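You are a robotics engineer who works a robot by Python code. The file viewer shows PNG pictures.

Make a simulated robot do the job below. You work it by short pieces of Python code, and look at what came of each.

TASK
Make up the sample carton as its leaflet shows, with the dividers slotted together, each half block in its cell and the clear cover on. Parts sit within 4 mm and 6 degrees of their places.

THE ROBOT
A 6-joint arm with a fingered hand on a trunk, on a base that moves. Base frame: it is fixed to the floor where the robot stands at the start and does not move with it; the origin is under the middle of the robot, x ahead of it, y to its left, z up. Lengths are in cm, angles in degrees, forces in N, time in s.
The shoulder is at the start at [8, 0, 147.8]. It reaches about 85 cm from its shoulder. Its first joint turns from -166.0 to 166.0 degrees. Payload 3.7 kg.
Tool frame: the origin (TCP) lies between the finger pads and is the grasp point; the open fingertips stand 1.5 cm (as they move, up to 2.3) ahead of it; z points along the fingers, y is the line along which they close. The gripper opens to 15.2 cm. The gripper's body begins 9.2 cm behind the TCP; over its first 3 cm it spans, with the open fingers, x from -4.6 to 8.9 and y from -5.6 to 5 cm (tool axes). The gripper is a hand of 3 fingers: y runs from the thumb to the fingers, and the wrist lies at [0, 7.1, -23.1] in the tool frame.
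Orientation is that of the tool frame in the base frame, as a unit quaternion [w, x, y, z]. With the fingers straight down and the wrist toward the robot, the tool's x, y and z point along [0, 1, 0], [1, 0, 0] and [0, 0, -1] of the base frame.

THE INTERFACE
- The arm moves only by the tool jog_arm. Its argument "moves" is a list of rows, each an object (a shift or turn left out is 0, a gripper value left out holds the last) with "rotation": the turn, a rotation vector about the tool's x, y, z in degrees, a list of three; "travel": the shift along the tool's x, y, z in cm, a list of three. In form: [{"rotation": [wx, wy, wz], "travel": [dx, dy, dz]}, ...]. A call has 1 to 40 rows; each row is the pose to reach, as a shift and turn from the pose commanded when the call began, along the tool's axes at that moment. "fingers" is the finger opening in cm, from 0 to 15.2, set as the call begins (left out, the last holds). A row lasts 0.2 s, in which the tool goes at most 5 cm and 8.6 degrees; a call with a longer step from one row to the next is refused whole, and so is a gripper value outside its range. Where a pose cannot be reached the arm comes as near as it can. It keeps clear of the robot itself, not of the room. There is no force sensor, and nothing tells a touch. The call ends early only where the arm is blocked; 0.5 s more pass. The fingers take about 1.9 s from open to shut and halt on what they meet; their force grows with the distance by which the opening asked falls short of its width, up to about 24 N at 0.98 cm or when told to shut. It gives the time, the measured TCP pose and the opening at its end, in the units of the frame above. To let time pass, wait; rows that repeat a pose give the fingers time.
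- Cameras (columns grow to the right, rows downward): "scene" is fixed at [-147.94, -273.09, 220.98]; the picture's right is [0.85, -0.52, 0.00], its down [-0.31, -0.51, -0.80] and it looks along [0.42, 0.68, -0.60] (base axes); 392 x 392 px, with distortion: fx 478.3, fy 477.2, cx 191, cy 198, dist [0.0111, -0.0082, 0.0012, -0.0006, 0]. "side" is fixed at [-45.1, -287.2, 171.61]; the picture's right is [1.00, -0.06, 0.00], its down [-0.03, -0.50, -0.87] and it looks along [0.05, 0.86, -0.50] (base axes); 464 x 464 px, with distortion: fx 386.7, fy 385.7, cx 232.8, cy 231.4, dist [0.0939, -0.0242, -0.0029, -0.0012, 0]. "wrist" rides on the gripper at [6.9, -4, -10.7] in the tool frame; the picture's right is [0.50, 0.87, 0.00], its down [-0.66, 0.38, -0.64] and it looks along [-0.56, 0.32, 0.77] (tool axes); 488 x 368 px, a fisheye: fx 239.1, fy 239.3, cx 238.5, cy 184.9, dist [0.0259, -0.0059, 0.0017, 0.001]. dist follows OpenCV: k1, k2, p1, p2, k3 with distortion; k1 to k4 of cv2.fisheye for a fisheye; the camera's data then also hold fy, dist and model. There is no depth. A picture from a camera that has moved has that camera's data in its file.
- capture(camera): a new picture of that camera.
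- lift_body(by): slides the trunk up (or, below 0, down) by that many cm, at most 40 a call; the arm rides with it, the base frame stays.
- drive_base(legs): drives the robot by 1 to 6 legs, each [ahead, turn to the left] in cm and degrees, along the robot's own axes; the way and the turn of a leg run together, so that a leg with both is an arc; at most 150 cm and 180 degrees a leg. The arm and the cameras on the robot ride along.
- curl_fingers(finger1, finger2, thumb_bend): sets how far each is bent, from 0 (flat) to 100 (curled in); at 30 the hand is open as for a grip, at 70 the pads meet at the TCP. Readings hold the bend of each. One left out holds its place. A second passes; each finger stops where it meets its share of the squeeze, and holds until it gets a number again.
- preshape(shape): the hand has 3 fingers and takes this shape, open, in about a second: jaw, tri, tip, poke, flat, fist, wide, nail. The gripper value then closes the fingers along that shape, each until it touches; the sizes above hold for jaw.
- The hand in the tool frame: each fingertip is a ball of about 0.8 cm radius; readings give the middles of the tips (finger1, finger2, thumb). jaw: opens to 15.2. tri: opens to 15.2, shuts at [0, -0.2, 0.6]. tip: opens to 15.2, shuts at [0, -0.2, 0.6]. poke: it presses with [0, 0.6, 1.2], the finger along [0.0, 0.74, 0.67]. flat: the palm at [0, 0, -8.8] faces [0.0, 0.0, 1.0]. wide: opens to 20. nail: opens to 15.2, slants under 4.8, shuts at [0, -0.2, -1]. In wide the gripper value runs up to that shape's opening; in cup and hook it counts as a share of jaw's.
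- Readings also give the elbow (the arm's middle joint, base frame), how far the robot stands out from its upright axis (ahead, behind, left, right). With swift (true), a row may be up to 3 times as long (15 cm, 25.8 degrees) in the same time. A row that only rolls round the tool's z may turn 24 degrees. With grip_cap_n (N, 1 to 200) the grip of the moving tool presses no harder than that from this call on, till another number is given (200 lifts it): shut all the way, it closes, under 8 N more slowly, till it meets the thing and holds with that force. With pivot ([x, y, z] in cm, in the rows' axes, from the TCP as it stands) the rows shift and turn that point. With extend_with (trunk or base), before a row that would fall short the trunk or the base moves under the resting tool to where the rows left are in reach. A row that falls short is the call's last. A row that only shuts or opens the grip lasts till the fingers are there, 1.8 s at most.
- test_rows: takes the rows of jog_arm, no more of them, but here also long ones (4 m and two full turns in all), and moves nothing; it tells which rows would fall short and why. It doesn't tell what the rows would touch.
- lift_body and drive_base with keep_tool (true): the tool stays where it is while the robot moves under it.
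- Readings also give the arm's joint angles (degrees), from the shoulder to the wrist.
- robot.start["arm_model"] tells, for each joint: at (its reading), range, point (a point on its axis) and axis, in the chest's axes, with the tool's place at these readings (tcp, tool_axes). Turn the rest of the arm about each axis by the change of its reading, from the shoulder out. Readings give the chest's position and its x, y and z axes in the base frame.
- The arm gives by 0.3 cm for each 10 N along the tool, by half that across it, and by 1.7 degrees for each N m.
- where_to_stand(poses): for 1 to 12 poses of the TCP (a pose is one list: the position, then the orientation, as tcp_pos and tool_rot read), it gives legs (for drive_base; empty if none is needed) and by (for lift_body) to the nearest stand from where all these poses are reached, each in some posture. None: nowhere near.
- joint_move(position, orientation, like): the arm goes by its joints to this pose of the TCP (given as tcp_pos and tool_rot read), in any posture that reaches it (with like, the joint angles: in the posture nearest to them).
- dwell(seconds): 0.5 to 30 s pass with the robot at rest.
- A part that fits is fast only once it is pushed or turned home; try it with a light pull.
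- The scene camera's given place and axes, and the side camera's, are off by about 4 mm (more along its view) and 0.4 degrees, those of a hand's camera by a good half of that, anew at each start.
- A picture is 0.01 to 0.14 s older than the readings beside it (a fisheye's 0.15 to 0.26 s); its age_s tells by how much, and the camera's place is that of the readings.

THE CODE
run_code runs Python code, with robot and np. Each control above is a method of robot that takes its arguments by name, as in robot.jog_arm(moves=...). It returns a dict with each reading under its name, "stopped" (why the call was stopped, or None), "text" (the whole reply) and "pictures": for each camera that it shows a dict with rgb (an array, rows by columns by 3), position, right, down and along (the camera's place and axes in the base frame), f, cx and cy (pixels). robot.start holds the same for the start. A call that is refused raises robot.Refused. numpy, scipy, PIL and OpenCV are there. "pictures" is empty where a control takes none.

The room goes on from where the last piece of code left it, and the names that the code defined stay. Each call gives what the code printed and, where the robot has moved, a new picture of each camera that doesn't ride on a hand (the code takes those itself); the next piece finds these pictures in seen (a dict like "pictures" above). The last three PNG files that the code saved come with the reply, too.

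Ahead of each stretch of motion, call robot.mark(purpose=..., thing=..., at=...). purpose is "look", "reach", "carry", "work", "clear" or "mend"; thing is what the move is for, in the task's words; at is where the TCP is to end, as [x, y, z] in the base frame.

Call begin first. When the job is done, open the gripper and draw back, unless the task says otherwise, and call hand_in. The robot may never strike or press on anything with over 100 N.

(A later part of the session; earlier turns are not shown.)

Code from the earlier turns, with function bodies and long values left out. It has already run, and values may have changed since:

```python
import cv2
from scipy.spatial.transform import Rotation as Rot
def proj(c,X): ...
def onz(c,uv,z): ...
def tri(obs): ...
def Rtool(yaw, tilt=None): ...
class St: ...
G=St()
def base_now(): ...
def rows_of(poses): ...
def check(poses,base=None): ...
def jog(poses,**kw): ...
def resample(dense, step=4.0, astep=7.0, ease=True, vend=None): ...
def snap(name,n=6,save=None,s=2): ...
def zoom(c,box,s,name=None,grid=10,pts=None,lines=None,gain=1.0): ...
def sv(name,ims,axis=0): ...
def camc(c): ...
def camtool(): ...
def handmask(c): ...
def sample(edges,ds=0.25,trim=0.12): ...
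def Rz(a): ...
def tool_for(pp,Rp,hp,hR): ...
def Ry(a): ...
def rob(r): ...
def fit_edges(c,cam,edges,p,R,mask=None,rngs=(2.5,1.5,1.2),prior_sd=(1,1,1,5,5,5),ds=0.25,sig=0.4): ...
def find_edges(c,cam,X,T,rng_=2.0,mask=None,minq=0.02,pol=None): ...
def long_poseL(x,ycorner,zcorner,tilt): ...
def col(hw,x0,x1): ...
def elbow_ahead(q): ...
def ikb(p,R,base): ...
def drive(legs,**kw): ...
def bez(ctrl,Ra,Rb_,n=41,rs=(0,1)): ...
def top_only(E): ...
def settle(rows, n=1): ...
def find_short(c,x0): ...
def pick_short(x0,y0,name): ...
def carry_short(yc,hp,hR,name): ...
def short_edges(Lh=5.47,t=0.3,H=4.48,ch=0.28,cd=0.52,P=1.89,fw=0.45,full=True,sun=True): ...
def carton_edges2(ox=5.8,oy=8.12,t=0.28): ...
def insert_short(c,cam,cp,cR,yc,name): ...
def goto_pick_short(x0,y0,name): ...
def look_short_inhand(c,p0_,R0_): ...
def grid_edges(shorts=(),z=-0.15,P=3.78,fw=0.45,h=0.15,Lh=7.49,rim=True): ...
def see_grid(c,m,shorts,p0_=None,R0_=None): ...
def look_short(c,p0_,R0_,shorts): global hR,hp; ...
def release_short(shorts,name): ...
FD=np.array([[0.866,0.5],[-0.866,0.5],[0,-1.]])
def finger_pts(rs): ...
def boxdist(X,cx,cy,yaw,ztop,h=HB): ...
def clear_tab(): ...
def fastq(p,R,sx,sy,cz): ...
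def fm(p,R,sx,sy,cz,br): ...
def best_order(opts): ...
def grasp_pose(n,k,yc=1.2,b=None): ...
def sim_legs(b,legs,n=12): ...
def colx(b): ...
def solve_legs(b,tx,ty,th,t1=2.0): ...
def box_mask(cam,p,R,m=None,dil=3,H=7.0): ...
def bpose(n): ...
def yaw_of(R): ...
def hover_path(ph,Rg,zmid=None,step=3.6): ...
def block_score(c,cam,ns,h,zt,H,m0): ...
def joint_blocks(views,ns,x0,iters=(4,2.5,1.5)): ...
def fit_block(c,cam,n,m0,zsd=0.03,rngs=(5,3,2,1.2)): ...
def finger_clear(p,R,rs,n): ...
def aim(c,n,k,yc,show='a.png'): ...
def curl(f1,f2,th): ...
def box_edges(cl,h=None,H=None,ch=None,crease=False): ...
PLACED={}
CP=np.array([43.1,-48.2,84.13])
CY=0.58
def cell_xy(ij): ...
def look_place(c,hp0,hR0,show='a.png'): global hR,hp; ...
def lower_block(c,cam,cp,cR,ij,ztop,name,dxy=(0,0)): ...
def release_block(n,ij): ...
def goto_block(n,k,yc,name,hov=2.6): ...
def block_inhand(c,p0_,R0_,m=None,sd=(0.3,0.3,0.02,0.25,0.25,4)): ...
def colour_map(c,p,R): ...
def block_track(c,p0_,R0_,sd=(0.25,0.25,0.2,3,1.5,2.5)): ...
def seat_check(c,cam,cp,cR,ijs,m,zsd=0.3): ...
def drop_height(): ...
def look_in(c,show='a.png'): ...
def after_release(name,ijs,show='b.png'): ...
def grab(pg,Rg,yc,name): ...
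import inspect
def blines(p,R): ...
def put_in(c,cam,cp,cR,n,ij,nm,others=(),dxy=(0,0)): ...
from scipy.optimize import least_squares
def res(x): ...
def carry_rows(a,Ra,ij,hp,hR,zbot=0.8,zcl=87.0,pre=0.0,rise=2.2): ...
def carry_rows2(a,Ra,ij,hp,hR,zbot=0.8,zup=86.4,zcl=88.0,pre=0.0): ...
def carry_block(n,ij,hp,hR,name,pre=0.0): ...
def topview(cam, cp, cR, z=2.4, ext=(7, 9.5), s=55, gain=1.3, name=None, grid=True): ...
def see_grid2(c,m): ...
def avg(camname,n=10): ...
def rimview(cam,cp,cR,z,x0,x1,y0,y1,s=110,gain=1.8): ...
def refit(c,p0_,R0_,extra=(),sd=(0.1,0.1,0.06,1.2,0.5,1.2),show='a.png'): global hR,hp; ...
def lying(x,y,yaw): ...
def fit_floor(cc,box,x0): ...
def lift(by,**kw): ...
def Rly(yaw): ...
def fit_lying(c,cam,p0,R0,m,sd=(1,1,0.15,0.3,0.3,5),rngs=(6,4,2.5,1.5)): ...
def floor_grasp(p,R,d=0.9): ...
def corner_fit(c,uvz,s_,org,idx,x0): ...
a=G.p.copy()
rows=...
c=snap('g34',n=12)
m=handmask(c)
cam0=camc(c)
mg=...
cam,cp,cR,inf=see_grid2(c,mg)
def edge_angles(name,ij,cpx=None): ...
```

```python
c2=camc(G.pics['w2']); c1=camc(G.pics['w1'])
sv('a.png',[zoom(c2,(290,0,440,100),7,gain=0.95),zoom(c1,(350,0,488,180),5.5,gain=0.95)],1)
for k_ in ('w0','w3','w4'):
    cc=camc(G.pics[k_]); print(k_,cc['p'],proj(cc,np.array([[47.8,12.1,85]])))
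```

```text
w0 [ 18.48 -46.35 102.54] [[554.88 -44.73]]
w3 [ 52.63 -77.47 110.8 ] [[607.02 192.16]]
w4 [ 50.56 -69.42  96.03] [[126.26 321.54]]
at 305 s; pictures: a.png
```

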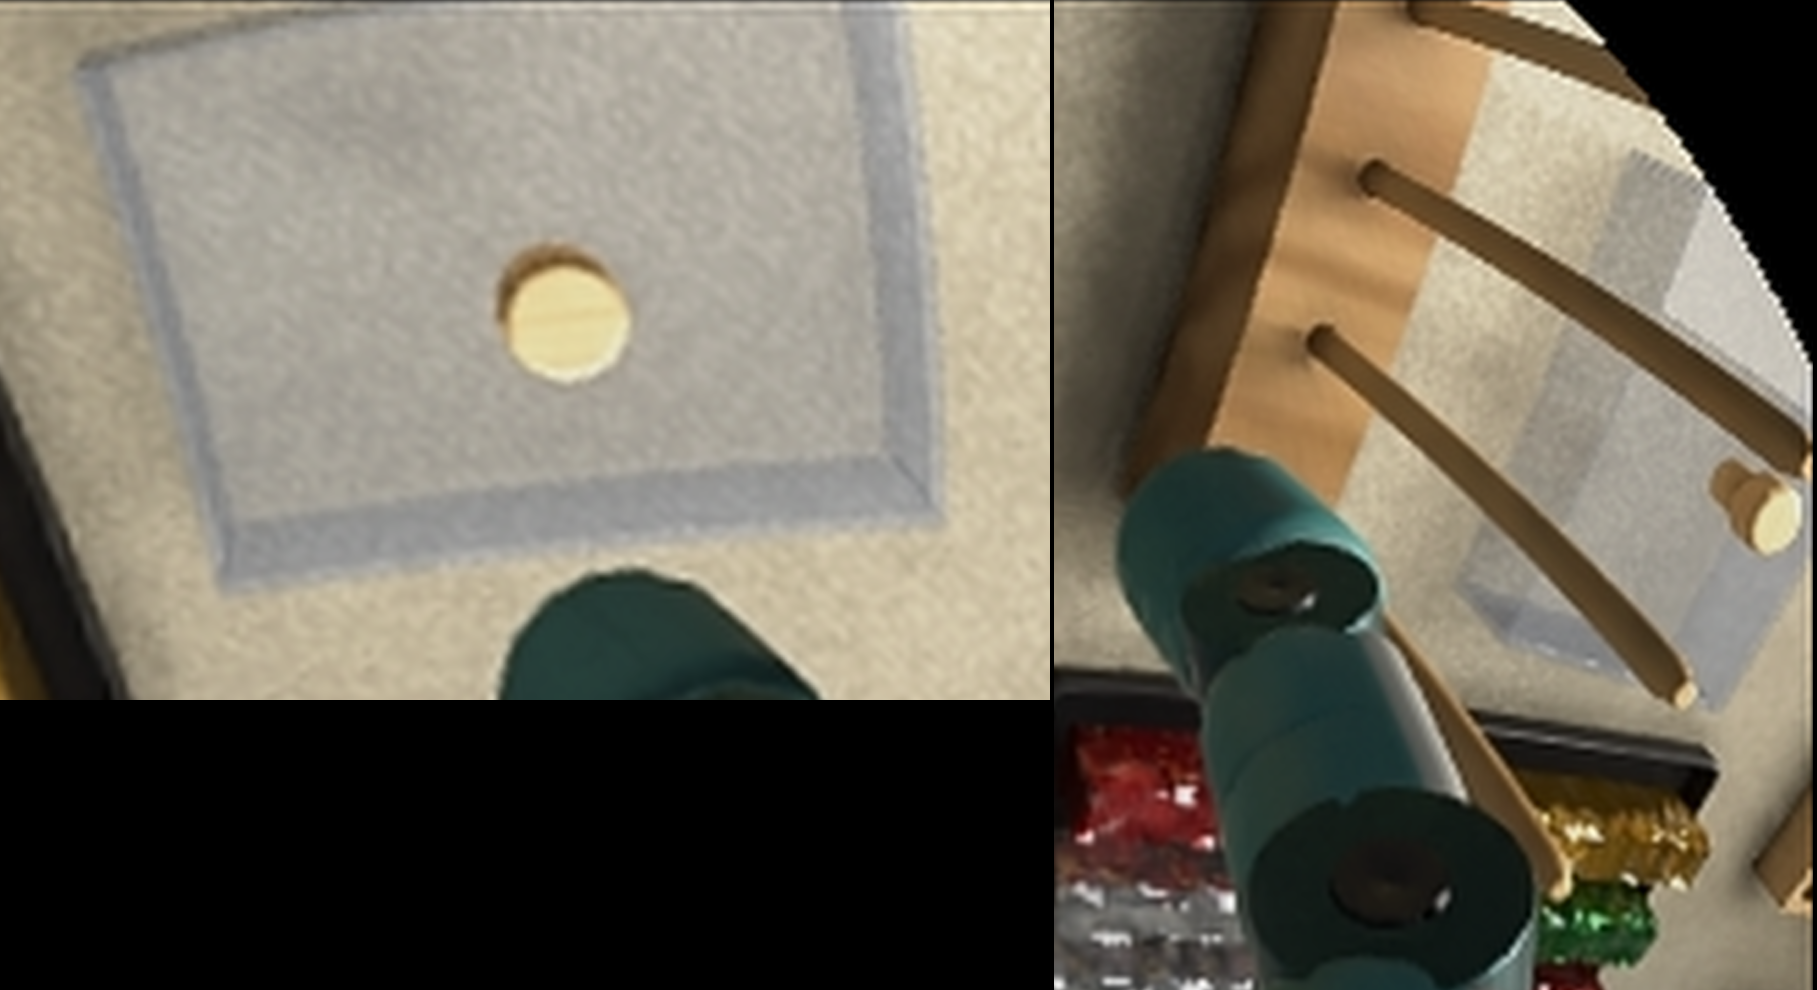

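```python
u2=lambda P:(np.array(P,float)+0.5)/7-0.5+[290,0]
u1=lambda P:(np.array(P,float)-[1054,0]+0.5)/5.5-0.5+[350,0]
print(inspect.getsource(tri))
print('inner bottom corners w2',onz(c2,u2([(108,66),(222,522),(884,453)]),78.35))
for z in (82,83,84): print(z,'top corners w2',onz(c2,u2([(74,68),(220,596),(944,521)]),z))
print('w1 bottom corners',onz(c1,u1([(1632,150),(1452,590)]),78.35))
for z in (81,82,83,84): print(z,'w1 top',onz(c1,u1([(1706,180),(1505,640),(1712,712)]),z))
print('knob top',tri([c1,c2],[u1([(1778,518)])[0],u2([(569,323)])[0]]))
print('peg bases',onz(c1,u1([(1420,10),(1372,178),(1320,340)]),83))
for P in ((1812,462),(1686,693),(1563,880)):
    print([np.round(onz(c1,u1([P]),z)[0],1) for z in (96,98,100,102)])
```

```text
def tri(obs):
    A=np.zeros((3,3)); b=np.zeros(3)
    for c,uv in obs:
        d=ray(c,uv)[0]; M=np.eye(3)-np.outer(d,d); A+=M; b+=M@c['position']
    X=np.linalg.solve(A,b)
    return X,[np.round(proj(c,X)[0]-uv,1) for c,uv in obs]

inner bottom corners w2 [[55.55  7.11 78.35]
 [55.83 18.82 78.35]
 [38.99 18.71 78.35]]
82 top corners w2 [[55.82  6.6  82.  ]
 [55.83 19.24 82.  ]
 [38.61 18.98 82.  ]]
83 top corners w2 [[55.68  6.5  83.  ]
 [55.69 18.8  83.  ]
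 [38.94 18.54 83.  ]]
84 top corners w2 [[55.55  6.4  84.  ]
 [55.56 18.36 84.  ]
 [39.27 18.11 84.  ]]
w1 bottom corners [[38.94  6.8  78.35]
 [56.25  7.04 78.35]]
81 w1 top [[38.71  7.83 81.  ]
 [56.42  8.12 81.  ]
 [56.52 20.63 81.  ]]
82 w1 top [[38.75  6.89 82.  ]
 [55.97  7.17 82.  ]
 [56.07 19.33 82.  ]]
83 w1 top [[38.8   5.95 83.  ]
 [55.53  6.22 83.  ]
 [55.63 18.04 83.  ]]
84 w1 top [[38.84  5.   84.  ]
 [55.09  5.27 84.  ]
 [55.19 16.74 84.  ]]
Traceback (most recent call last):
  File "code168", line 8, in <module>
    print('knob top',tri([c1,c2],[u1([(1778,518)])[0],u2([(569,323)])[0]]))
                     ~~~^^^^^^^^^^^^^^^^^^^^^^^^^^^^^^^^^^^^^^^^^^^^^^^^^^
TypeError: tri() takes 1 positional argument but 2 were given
at 305 s; pictures: none, as the robot has not moved
```

```python
X,e=tri([(c1,u1([(1778,518)])[0]),(c2,u2([(569,323)])[0])]); print('knob top',X,e)
print('knob rim',onz(c2,u2([(508,323),(631,323),(569,264),(569,383)]),X[2]))
print('stem foot',onz(c1,u1([(1728,482)]),82.15),onz(c1,u1([(1722,460),(1716,503)]),82.4))
print('peg bases',onz(c1,u1([(1420,10),(1372,178),(1320,340)]),83))
for P in ((1812,462),(1686,693),(1563,880)):
    print([np.round(onz(c1,u1([P]),z)[0],1) for z in (96,98,100,102)])
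```

```text
knob top [47.21 12.85 85.27] [array([-0.1,  0.1]), array([0.2, 0. ])]
knob rim [[48.43 12.71 85.27]
 [46.   12.97 85.27]
 [47.05 11.66 85.27]
 [47.41 14.07 85.27]]
stem foot [[47.48 13.34 82.15]] [[46.81 12.27 82.4 ]
 [48.3  12.99 82.4 ]]
peg bases [[38.11 -5.34 83.  ]
 [43.01 -5.29 83.  ]
 [47.95 -5.21 83.  ]]
[array([43.4, -0.1, 96. ]), array([43.1, -2.6, 98. ]), array([ 42.9,  -5.1, 100. ]), array([ 42.6,  -7.5, 102. ])]
[array([49.6, -0. , 96. ]), array([48.8, -2.5, 98. ]), array([ 47.9,  -5. , 100. ]), array([ 47. ,  -7.5, 102. ])]
[array([55.5, -0.1, 96. ]), array([54.1, -2.5, 98. ]), array([ 52.7,  -5. , 100. ]), array([ 51.3,  -7.5, 102. ])]
at 305 s; pictures: none, as the robot has not moved
```

```python
PEGS=np.array([[38.1,-5.3],[43,-5.2],[47.9,-5.1],[52.8,-5.0]])
def peg_clear(X,rad):
    d=np.linalg.norm(X[:,None,:2]-PEGS[None],axis=2); dz=np.clip(X[:,2]-100.2,0,None)[:,None]
    return float((np.hypot(np.clip(d-0.5,0,None),dz)-np.asarray(rad).reshape(-1,1)).min())
HAND=np.array([[d_[0]*r,d_[1]*r,z,rr] for d_ in FD for r,z,rr in ((3,0.6,0.9),(4.9,-1.3,1.0),(5.9,-4.4,1.2),(4.8,-9,1.5))]+[[0,0,-12,6],[6.9,-4,-11.5,3],[0,3.5,-18,5.5],[0,7.1,-23.1,6]])
def path_clear(rows,extra=None):
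    o=[]
    for p,R in rows:
        B=HAND if extra is None else np.vstack([HAND,extra]); X=p+B[:,:3]@R.T; o.append(round(peg_clear(X,B[:,3]),1))
    return o
KN=np.array([47.25,12.88,85.27]); Rk=Rtool(270.7)
a=G.p.copy(); ph=KN+[0,0,6.0]
dense=[(a,G.R)]+bez([a+[0,0,1.5],a+[1,1,8],[62,-36,98],[78,-6,98],[66,16,98],ph+[2,1,5],ph],G.R,Rk,n=101,rs=(0.05,0.88))
rows=settle(resample(dense,step=4.4,astep=8)); print(len(rows),check(rows)); print(path_clear(rows)); print([np.round(r[0],0).tolist() for r in rows])
print(robot.test_rows(moves=rows_of(rows))['text'])
m_,q_=ikb(KN,Rk,base_now()); print(m_,q_)
```

```text
23 14.179102052494542
[38.4, 36.5, 34.2, 31.5, 28.6, 25.5, 22.3, 18.9, 15.5, 12.2, 9.1, 6.3, 4.5, 4.3, 5.7, 7.9, 10.3, 11.6, 12.5, 12.4, 11.3, 11.2, 11.2]
[[40.0, -50.0, 91.0], [43.0, -48.0, 93.0], [46.0, -45.0, 95.0], [49.0, -42.0, 95.0], [52.0, -39.0, 96.0], [54.0, -36.0, 96.0], [56.0, -32.0, 97.0], [59.0, -28.0, 97.0], [60.0, -24.0, 97.0], [62.0, -20.0, 97.0], [63.0, -16.0, 97.0], [64.0, -12.0, 98.0], [64.0, -8.0, 97.0], [64.0, -3.0, 97.0], [63.0, 1.0, 97.0], [62.0, 5.0, 97.0], [59.0, 8.0, 96.0], [56.0, 11.0, 96.0], [52.0, 13.0, 95.0], [49.0, 13.0, 93.0], [47.0, 13.0, 92.0], [47.0, 13.0, 91.0], [47.0, 13.0, 91.0]]
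every row is in reach
fingertips at the last pose, as now bent (base frame): [[50.5, 11.4, 90.3], [44.9, 11.3, 90.4], [47.6, 14.6, 90.6]]
20.48657692744427 [-45.4   -9.36   0.    95.45  31.26 -59.01 126.33]
at 305 s; pictures: scene, side
```

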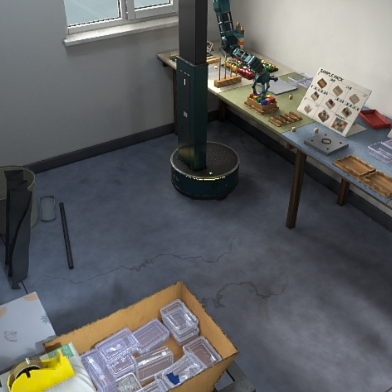

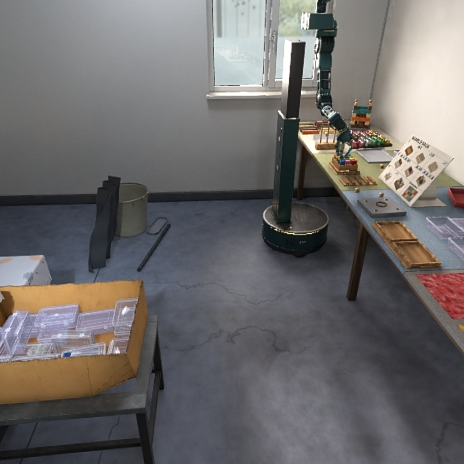

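```python
AM=robot.start['arm_model']
def arm_pts(q,base):
    P=np.array(AM['point']+[AM['tcp']],float); A=np.array(AM['axis'],float)
    for j in range(7):
        if np.linalg.norm(A[j])<0.5: continue
        Rj=Rot.from_rotvec(np.radians(q[j]-AM['at'][j])*A[j]/np.linalg.norm(A[j])).as_matrix()
        P[j+1:]=(P[j+1:]-P[j])@Rj.T+P[j]; A[j+1:]=A[j+1:]@Rj.T
    return P@Rz(base[2]).T+[base[0],base[1],base[3]]
for p_,R_ in ((KN+[0,0,-1.3],Rk),(KN+[0,0,6],Rk)):
    q_=ikb(p_,R_,base_now())[1]; P=arm_pts(q_,base_now()); print(np.round(P[[1,3,4,5,6,7]],1))
    ax=(P[5]-P[4])/np.linalg.norm(P[5]-P[4]); X=np.array([P[4]+ax*t for t in np.linspace(-12,18,31)])
    print('forearm axis to peg tops',peg_clear(X,np.zeros(len(X))))
G.p=G.p+[0.38,0.22,-0.1]
```

```text
[[ 31.1 -11.5 147.9]
 [ 29.9 -12.8 113.6]
 [ 35.3  -7.1 109.1]
 [ 47.3   5.8 107. ]
 [ 47.3  10.3 101.7]
 [ 47.3  12.9  84. ]]
forearm axis to peg tops 8.469996758617066
[[ 31.1 -11.5 147.9]
 [ 29.3 -13.4 113.7]
 [ 35.3  -7.  111.5]
 [ 47.3   5.8 114.3]
 [ 47.3  10.3 109. ]
 [ 47.3  12.9  91.3]]
forearm axis to peg tops 11.620894417929653
at 305 s; pictures: none, as the robot has not moved
```

```python
robot.mark(purpose='reach',thing='clear cover',at=[47.25,12.88,85.4])
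a=G.p.copy(); ph=KN+[0,0,4.2]
dense=[(a,G.R)]+bez([a+[0,0,1.5],a+[1,1,8],[62,-36,98],[79,-6,98],[67,16,98],ph+[2,1,6],ph],G.R,Rk,n=101,rs=(0.05,0.88))
rows=settle(resample(dense,step=4.4,astep=8)); print(len(rows),check(rows),min(path_clear(rows)))
tx=robot.test_rows(moves=rows_of(rows))['text']; print(tx[:60])
if tx.startswith('every'):
    jog(rows,fingers=4.4); print(G.last['fingertips'],G.last['shape'])
    c=snap('c0',n=14); cam=camc(c)
    zoom(cam,(0,0,488,368),3,'a.png',gain=1.0,pts=np.array([KN]))
```

```text
23 14.737011229504077 4.9
every row is in reach
fingertips at the last pose, as now be
t 309.7 stopped None tcp [47.39 12.55 89.45] err [ 0.14 -0.33 -0.02] rot err [-0.    0.34 -0.24] open 4.48 bend [58.0, 59.0, 58.0] q [-44.4, -10.5, 0.0, 105.7, 29.5, -67.4, 130.7] cz 147.86
[[2.54, 1.5, 0.54], [-2.62, 1.49, 0.6], [0.03, -3.08, 0.65]] jaw
at 310 s; pictures: scene, side, a.png
```

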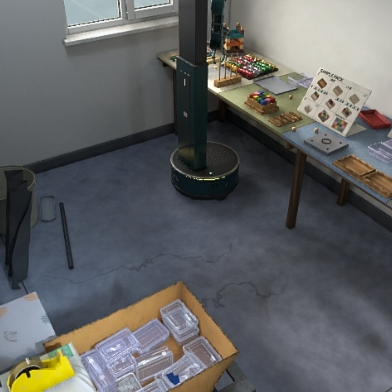

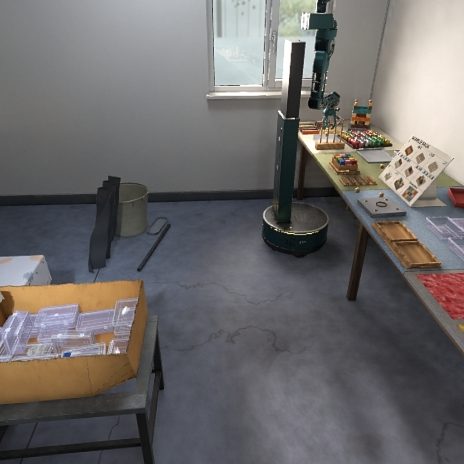

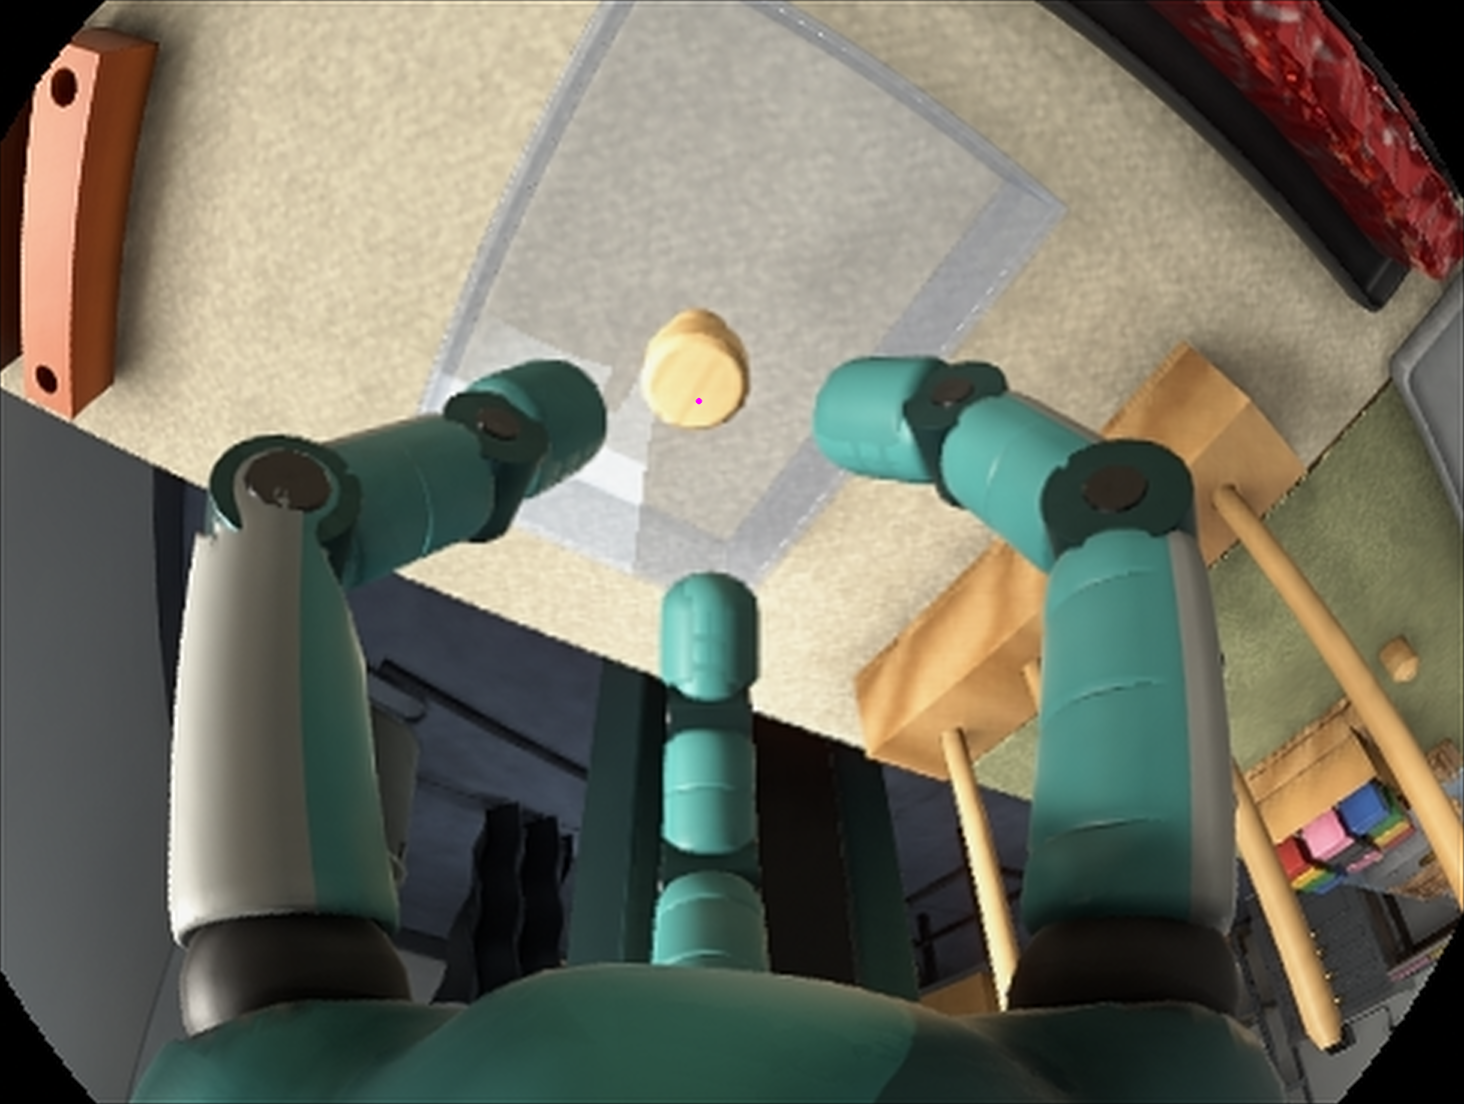

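```python
im=c['rgb'].astype(float); bl=(im[...,2]-im[...,0])/(im.sum(2)/3+5)
cb=dict(cam); cb['rgb']=np.dstack([np.clip((bl+0.25)/0.4*255,0,255)]*3).astype(np.uint8)
sv('a.png',[zoom(cb,(125,0,370,215),4.3),zoom(cam,(205,95,260,150),16)],1)
print(cam['p'],cam['position'])
```

```text
[47.39 12.68 89.38] [ 54.27  16.55 100.01]
at 310 s; pictures: a.png
```

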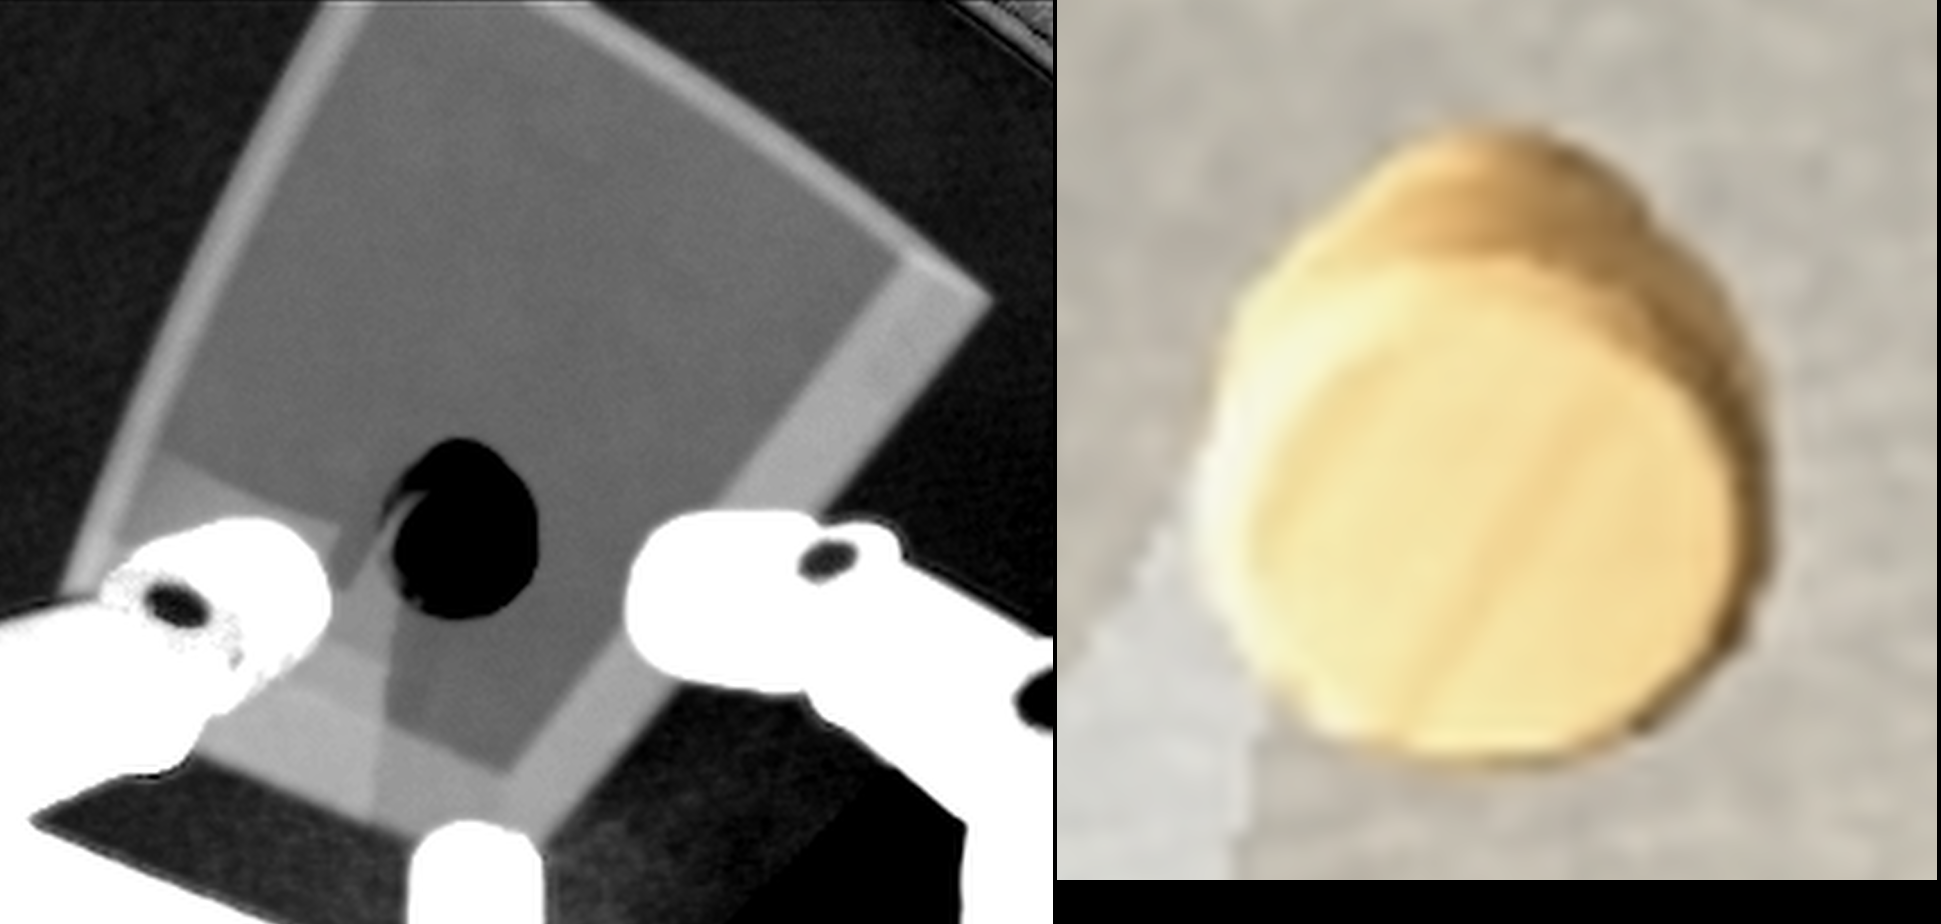

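```python
def bluemap(c):
    im=c['rgb'].astype(float); bl=(im[...,2]-im[...,0])/(im.sum(2)/3+5)
    return {'lin':np.dstack([np.clip(bl+0.5,0.05,1.5)]*3)}
def cover_edges(a,b,t,H,which='io'):
    # cover frame: origin in the middle of its bottom plane, x along the long side
    E=[]
    if 'i' in which:
        for s in (1,-1):
            E+=[((-a+0.3,s*b,0),(a-0.3,s*b,0),(0,s,0)),((s*a,-b+0.3,0),(s*a,b-0.3,0),(s,0,0))]
    if 'o' in which:
        A,B=a+t,b+t
        for s in (1,-1):
            E+=[((-A+0.3,s*B,H),(A-0.3,s*B,H),(0,-s,0)),((s*A,-B+0.3,H),(s*A,B-0.3,H),(-s,0,0))]
    return E
```

```text
at 310 s; pictures: none, as the robot has not moved
```

```python
cbm=bluemap(c); m=cv2.dilate(handmask(c),np.ones((5,5),np.uint8))
m[95:150,205:260]=1
x=np.array([47.4,13.0,0.7,8.42,5.95,0.2,3.8]); ZTAB=78.35
def cov_pts(x):
    X,T,Pl,I=sample([e+(40,) for e in cover_edges(*x[3:])]); R=Rz(x[2]); return X@R.T+[x[0],x[1],ZTAB],T@R.T,Pl@R.T,I
for rg in (7,4,2.5,1.5):
    X,T,Pl,I=cov_pts(x); e,n,ok=find_edges(cbm,cam,X,T,rg,m,pol=Pl)
    g=lambda x:np.einsum('ij,ij->i',proj(cam,cov_pts(x)[0][ok])-e[ok],n[ok])
    s=least_squares(lambda x:rob(g(x)/max(0.4,rg/3)),x); x=s.x
r_=g(x); print(np.round(x,3),ok.sum(),np.median(np.abs(r_)),[round(float(np.median(r_[I[ok]==j])),2) if (I[ok]==j).any() else None for j in range(8)])
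print('sd',np.sqrt(np.diag(np.linalg.inv(s.jac.T@s.jac))))
COV=x.copy(); R=Rz(x[2]); o=np.array([x[0],x[1],ZTAB])
L_=[(o+R@np.array(e_[0]),o+R@np.array(e_[1])) for e_ in cover_edges(*x[3:])]
# knob: top face circle and outer silhouette
uk=lambda P:(np.array(P,float)-[1057,0]+0.5)/16-0.5+[205,95]
top=uk([(1245,545),(1300,400),(1470,303),(1620,350),(1725,480),(1720,620),(1640,715),(1480,755),(1330,720)])
for z in (85.0,85.3,85.6,85.9):
    Q=onz(cam,top,z)[:,:2]; A=np.c_[2*Q,np.ones(len(Q))]; s_=np.linalg.lstsq(A,(Q**2).sum(1),rcond=None)[0]; print(z,s_[:2],np.sqrt(s_[2]+s_[:2]@s_[:2]))
def circ(c_,r,z): return [(np.r_[c_+r*np.array([np.cos(t),np.sin(t)]),z],np.r_[c_+r*np.array([np.cos(t+0.21),np.sin(t+0.21)]),z]) for t in np.arange(0,6.28,0.21)]
sv('a.png',[zoom(cam,(125,0,370,215),4.3,lines=L_),zoom(cam,(205,95,260,150),16,lines=circ(x[:2],1.1,85.35)+circ(x[:2],1.25,84.35)+circ(x[:2],0.8,ZTAB+x[6]))],1)
```

```text
[47.39 13.11  0.31  8.27  5.96  0.26  3.76] 209 0.16983570196755599 [0.18, 0.11, -0.12, -0.14, -0.06, -0.06, 0.05, 0.13]
sd [0.01 0.01 0.06 0.01 0.01 0.01 0.03]
85.0 [47.41 13.06] 1.0937249536067881
85.3 [47.55 13.13] 1.0718640731083275
85.6 [47.69 13.2 ] 1.050003192610405
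85.9 [47.82 13.27] 1.0281423121106223
at 310 s; pictures: a.png
```

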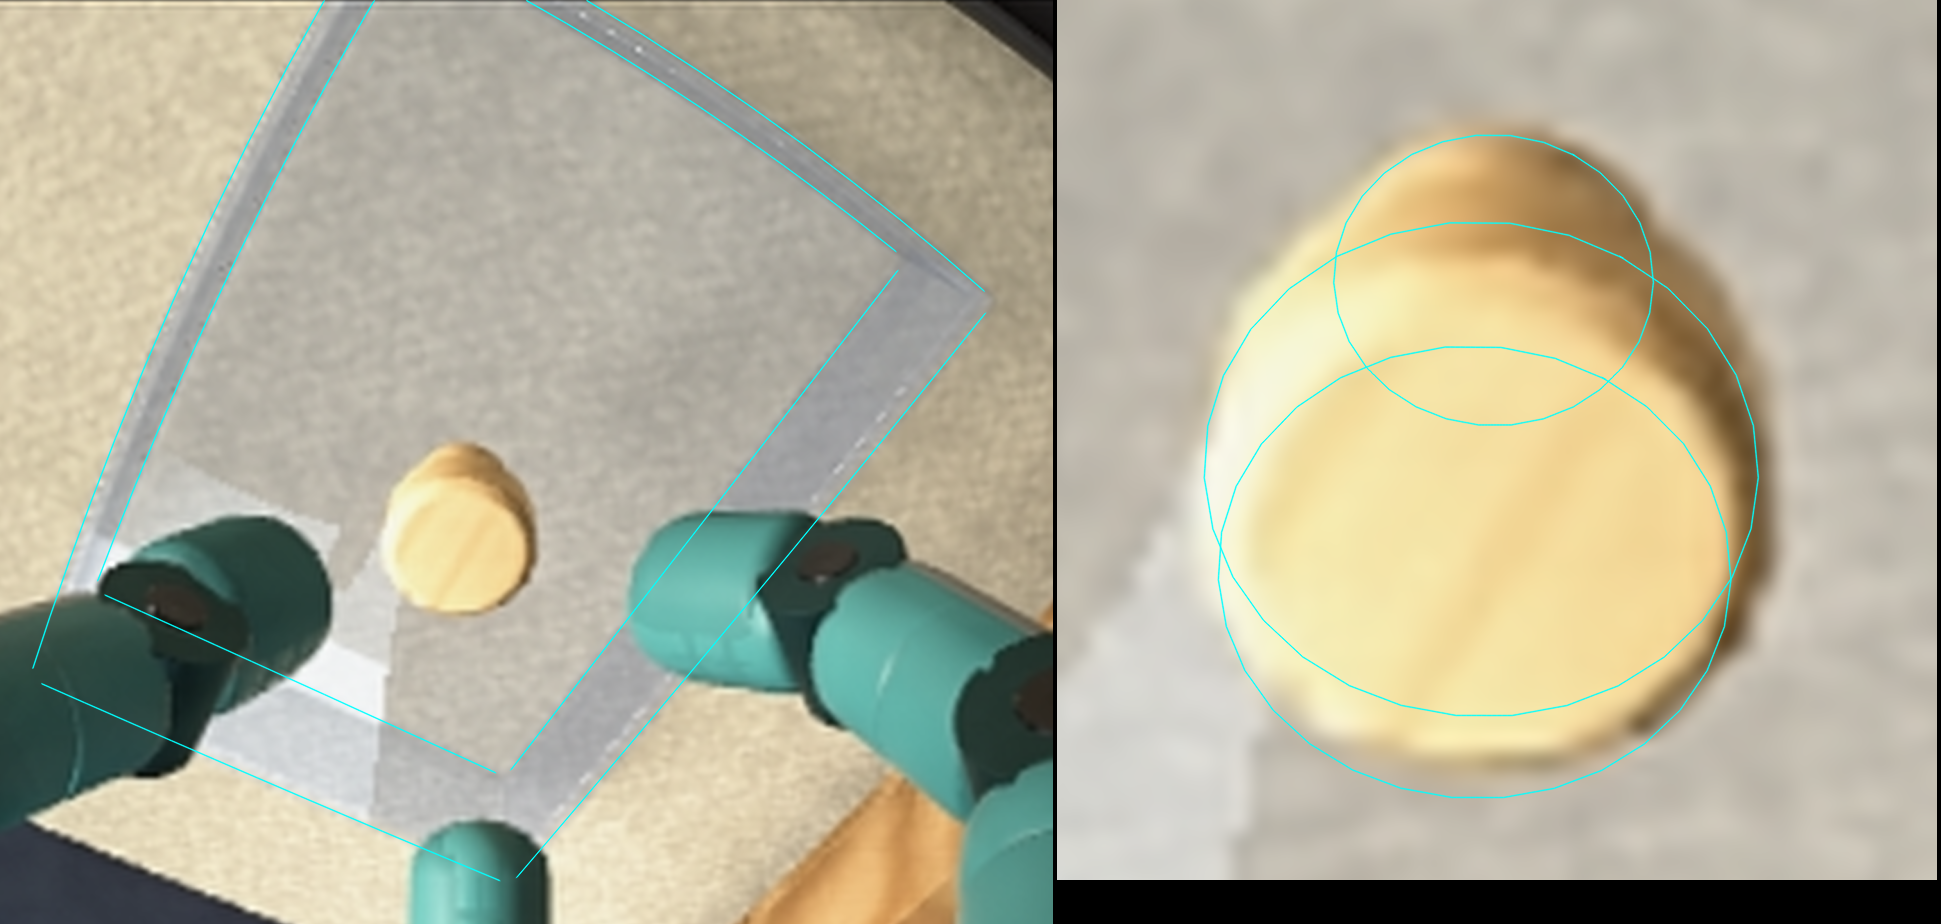

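```python
Rgm=Rtool(270+COV[2]); pgm=np.array([COV[0],COV[1]-0.02,84.05])
pg=c['cmd'][0]+(pgm-cam['p']); Rg=Rgm@cam['Rt'].T@c['cmd'][1]
print(pg,check([(pg,Rg)]))
jog([(G.p+(pg-G.p)*np.array([a_,a_,b_]),Rg) for a_,b_ in ((0.8,0.2),(1,0.52),(1,0.82),(1,0.97),(1,1),(1,1))]); print(G.last['fingertips'])
c=snap('c1',n=12); cam=camc(c)
def fit_cover(c,cam,p,R,m,sd=(0.5,0.5,0.5,1,1,2),rngs=(5,3,2,1.5),which='io',dims=None):
    dims=COV[3:] if dims is None else dims
    return fit_edges(bluemap(c),cam,[e+(40,) for e in cover_edges(*dims,which=which)],p,R,m,rngs=rngs,prior_sd=sd,sig=0.4)
m=cv2.dilate(handmask(c),np.ones((5,5),np.uint8))
p,R,inf=fit_cover(c,cam,np.array([COV[0],COV[1],ZTAB]),Rz(COV[2]),m)
print(p,np.degrees(Rot.from_matrix(R).as_rotvec()),inf['n'],inf['mad'],inf['per']); print('tcp in cover frame',R.T@(cam['p']-p))
zoom(cam,(60,0,440,280),3.5,'a.png',lines=inf['lines']+circ(p[:2],1.09,p[2]+6.65));
```

```text
[47.25 13.29 84.14] 21.32861832159955
t 311.2 stopped None tcp [47.21 13.19 84.18] err [-0.04 -0.1   0.04] rot err [-0.04  0.02 -0.02] open 4.48 bend [58.0, 59.0, 58.0] q [-46.0, -9.0, 0.0, 92.9, 31.6, -56.4, 125.6] cz 147.86
[[2.54, 1.5, 0.54], [-2.62, 1.49, 0.6], [0.03, -3.08, 0.65]]
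[47.6  12.95 78.57] [-0.27 -0.11  0.31] 208 0.2532315208814834 [-0.23, 0.54, 0.22, -0.37, 0.14, -0.19, -0.11, 0.07]
tcp in cover frame [-0.28  0.31  5.56]
at 311 s; pictures: scene, side, a.png
```

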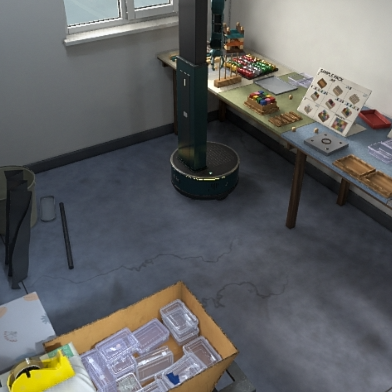

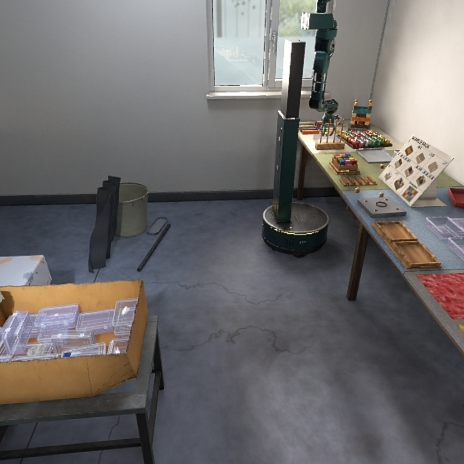

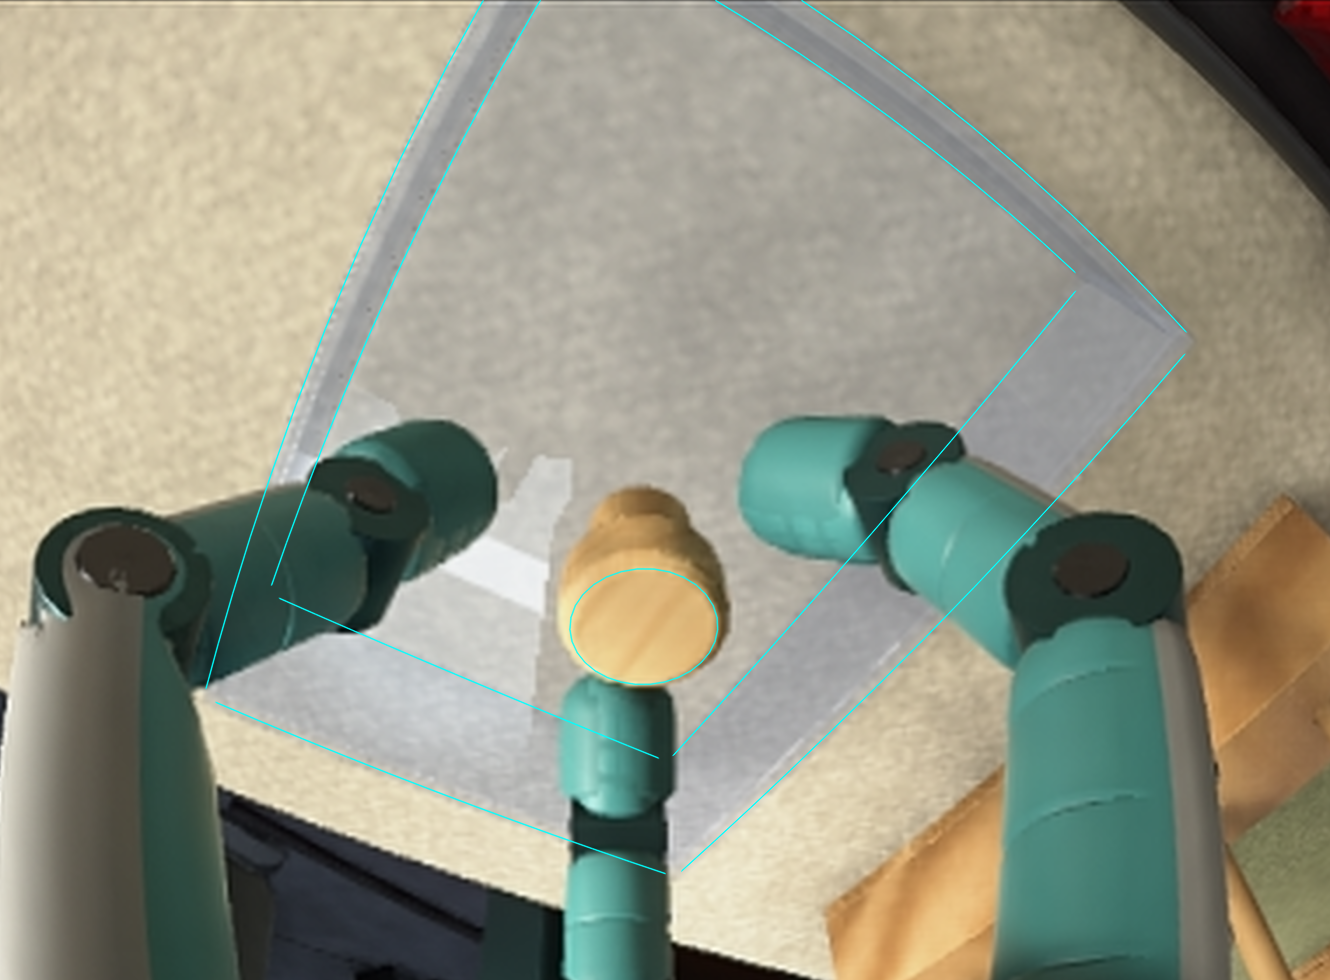

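```python
cbm=bluemap(c); x=np.r_[p[0],p[1],0.31,COV[3:]]
for rg in (4,2.5,1.5):
    X,T,Pl,I=cov_pts(x); e,n,ok=find_edges(cbm,cam,X,T,rg,m,pol=Pl)
    g=lambda x:np.einsum('ij,ij->i',proj(cam,cov_pts(x)[0][ok])-e[ok],n[ok])
    s=least_squares(lambda x:rob(g(x)/max(0.4,rg/3)),x); x=s.x
r_=g(x); print(np.round(x,3),ok.sum(),np.median(np.abs(r_)),[round(float(np.median(r_[I[ok]==j])),2) if (I[ok]==j).any() else None for j in range(8)])
COV1=x.copy()
uk=lambda P:(np.array(P,float)+0.5)/3.5-0.5+[60,0]
top=uk([(572,625),(595,583),(645,567),(695,585),(718,628),(695,672),(643,686),(592,668)])
for z in (84.9,85.1,85.3):
    Q=onz(cam,top,z)[:,:2]; A=np.c_[2*Q,np.ones(len(Q))]; s_=np.linalg.lstsq(A,(Q**2).sum(1),rcond=None)[0]; print(z,s_[:2],np.sqrt(s_[2]+s_[:2]@s_[:2]))
print(cam['p'])
```

```text
[47.53 12.89  0.39  8.33  6.02  0.31  3.82] 208 0.16398840202802234 [0.04, -0.01, -0.0, -0.03, -0.0, -0.01, 0.09, -0.01]
84.9 [47.38 12.78] 1.1386044938338808
85.1 [47.51 12.86] 1.1156997856659108
85.3 [47.65 12.95] 1.0927950774943724
[47.31 13.28 84.13]
at 311 s; pictures: none, as the robot has not moved
```

```python
COV=COV1.copy()
pg=G.p+np.array([COV[0],COV[1]+0.02,84.0])-cam['p']
jog([(G.p+(pg-G.p)*0.8,G.R),(pg,G.R)])
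jog([(pg,G.R)],fingers=0,grip_cap_n=10); print(G.last['fingertips'])
c=snap('c2',n=12); ct=camtool(); ct['rgb']=c['rgb']
m=cv2.dilate(handmask(c),np.ones((5,5),np.uint8))
RC0=Rtool(270).T     # cover in the tool frame
hpc,hRc,inf=fit_cover(c,ct,np.array([0,0,5.65]),RC0,m)
print(hpc,np.degrees(Rot.from_matrix(hRc@RC0.T).as_rotvec()),inf['n'],inf['mad'],inf['per'])
zoom(ct,(60,0,440,280),3.5,'a.png',lines=inf['lines']);
```

```text
t 311.9 stopped None tcp [47.36 12.87 84.1 ] err [-0.11 -0.05  0.09] rot err [-0.04  0.02 -0.02] open 4.48 bend [58.0, 59.0, 58.0] q [-44.9, -9.1, 0.0, 92.5, 32.2, -56.6, 124.2] cz 147.86
t 313.4 stopped None tcp [47.36 12.87 84.05] err [-0.11 -0.05  0.04] rot err [-0.04  0.02 -0.02] open 1.98 bend [67.0, 66.0, 64.0] q [-44.9, -9.1, 0.0, 92.4, 32.2, -56.5, 124.1] cz 147.86
[[1.19, 0.72, 0.54], [-1.37, 0.79, 0.49], [-0.05, -1.71, 0.51]]
[-0.02 -0.02  5.58] [ 0.14 -0.25  0.08] 201 0.15720043100870054 [-0.01, 0.02, -0.08, 0.15, -0.01, -0.04, 0.11, -0.06]
at 313 s; pictures: scene, side, a.png
```

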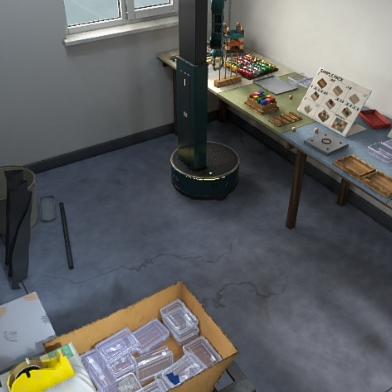

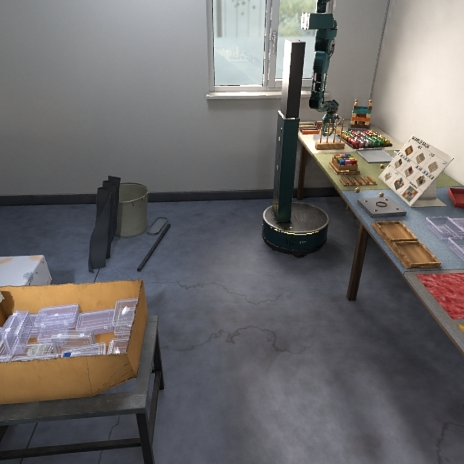

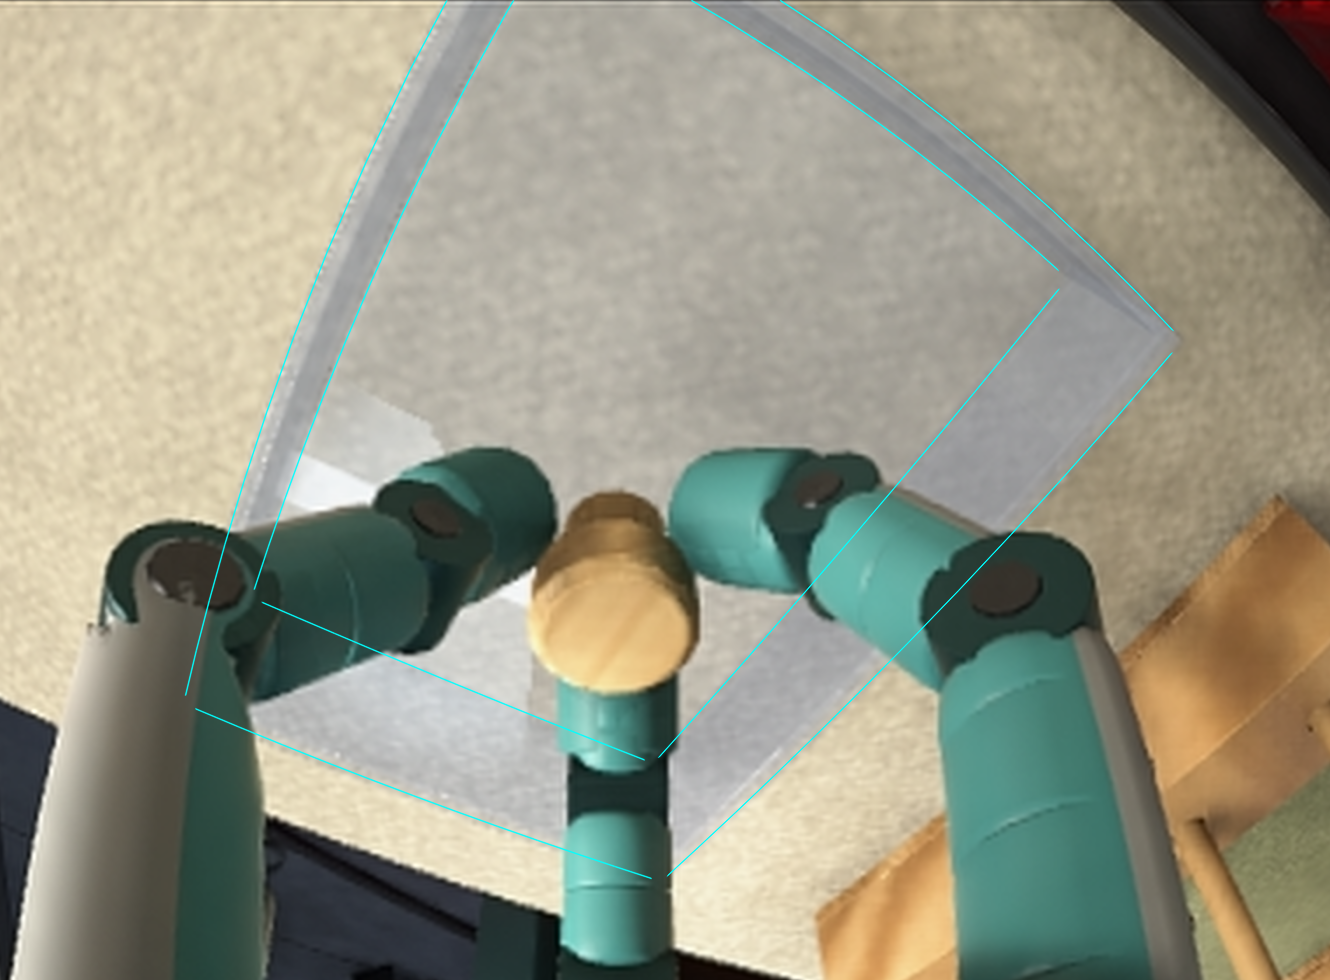

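```python
RCC=Rz(-90)      # cover's axes in the carton's frame (long side along the carton's y)
CPn=np.array([43.05,-48.28,84.14])
pt,Rt=tool_for(CPn+[0,0,3.3],Rz(CY)@RCC,np.array([-0.05,-0.08,5.6]),RC0)
print(pt,yaw_of(Rt)+90)
out=np.array([[x_,y_,z_,0.2] for z_ in (1.8,5.6) for x_ in np.linspace(-8.6,8.6,9) for y_ in np.linspace(-6.3,6.3,7) if abs(x_)>8.5 or abs(y_)>6.2])
a=G.p.copy(); up1=a+[0,0,7.0]
r1=[(a+[0,0,dz],G.R) for dz in (0.6,2.2,4.6,7.0)]
d2=bez([up1,up1+[1,0.5,5],[70,20,96],[84,-4,96],[66,-36,96],pt+[3,1,2.2],pt+[0,0,1.0]],G.R,Rt,n=101,rs=(0.12,0.85))
rows=r1+resample(d2,step=4.0,astep=7)+[(pt+[0,0,0.25],Rt),(pt,Rt),(pt,Rt)]
print(len(rows),check(rows)); print(path_clear(rows,out)); print([np.round(r[0],0).tolist() for r in rows])
print(robot.test_rows(moves=rows_of(rows))['text'])
# height of the tinsel next to the cover
print(tri([(c1,u1([(1600,800)])[0]),(c2,np.array([(1560-980)/2,100.]))]))
```

```text
[ 42.97 -48.33  93.04] 0.5799999999999983
30 19.41138675717415
[6.8, 7.8, 9.5, 11.0, 11.3, 11.5, 11.2, 10.6, 9.7, 8.4, 7.0, 5.4, 4.4, 4.7, 6.2, 8.4, 10.6, 12.8, 15.2, 17.7, 20.2, 22.9, 25.6, 28.4, 30.9, 33.0, 33.8, 33.8, 33.8, 33.8]
[[47.0, 13.0, 85.0], [47.0, 13.0, 86.0], [47.0, 13.0, 89.0], [47.0, 13.0, 91.0], [49.0, 13.0, 92.0], [52.0, 13.0, 94.0], [56.0, 13.0, 95.0], [59.0, 11.0, 95.0], [62.0, 9.0, 95.0], [65.0, 6.0, 96.0], [67.0, 3.0, 96.0], [68.0, -1.0, 96.0], [68.0, -5.0, 96.0], [68.0, -9.0, 96.0], [68.0, -13.0, 96.0], [67.0, -16.0, 96.0], [66.0, -20.0, 96.0], [64.0, -24.0, 96.0], [63.0, -27.0, 96.0], [61.0, -31.0, 96.0], [59.0, -34.0, 95.0], [56.0, -37.0, 95.0], [54.0, -40.0, 95.0], [51.0, -43.0, 95.0], [48.0, -45.0, 95.0], [45.0, -47.0, 94.0], [43.0, -48.0, 94.0], [43.0, -48.0, 93.0], [43.0, -48.0, 93.0], [43.0, -48.0, 93.0]]
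every row is in reach
fingertips at the last pose, as now bent (base frame): [[42.3, -49.7, 92.5], [42.1, -47.1, 92.5], [44.7, -48.5, 92.5]]
(array([64.28, 24.06, 75.74]), [array([ 1.9, -1.9]), array([-3.5, -0.5])])
at 313 s; pictures: scene, side
```

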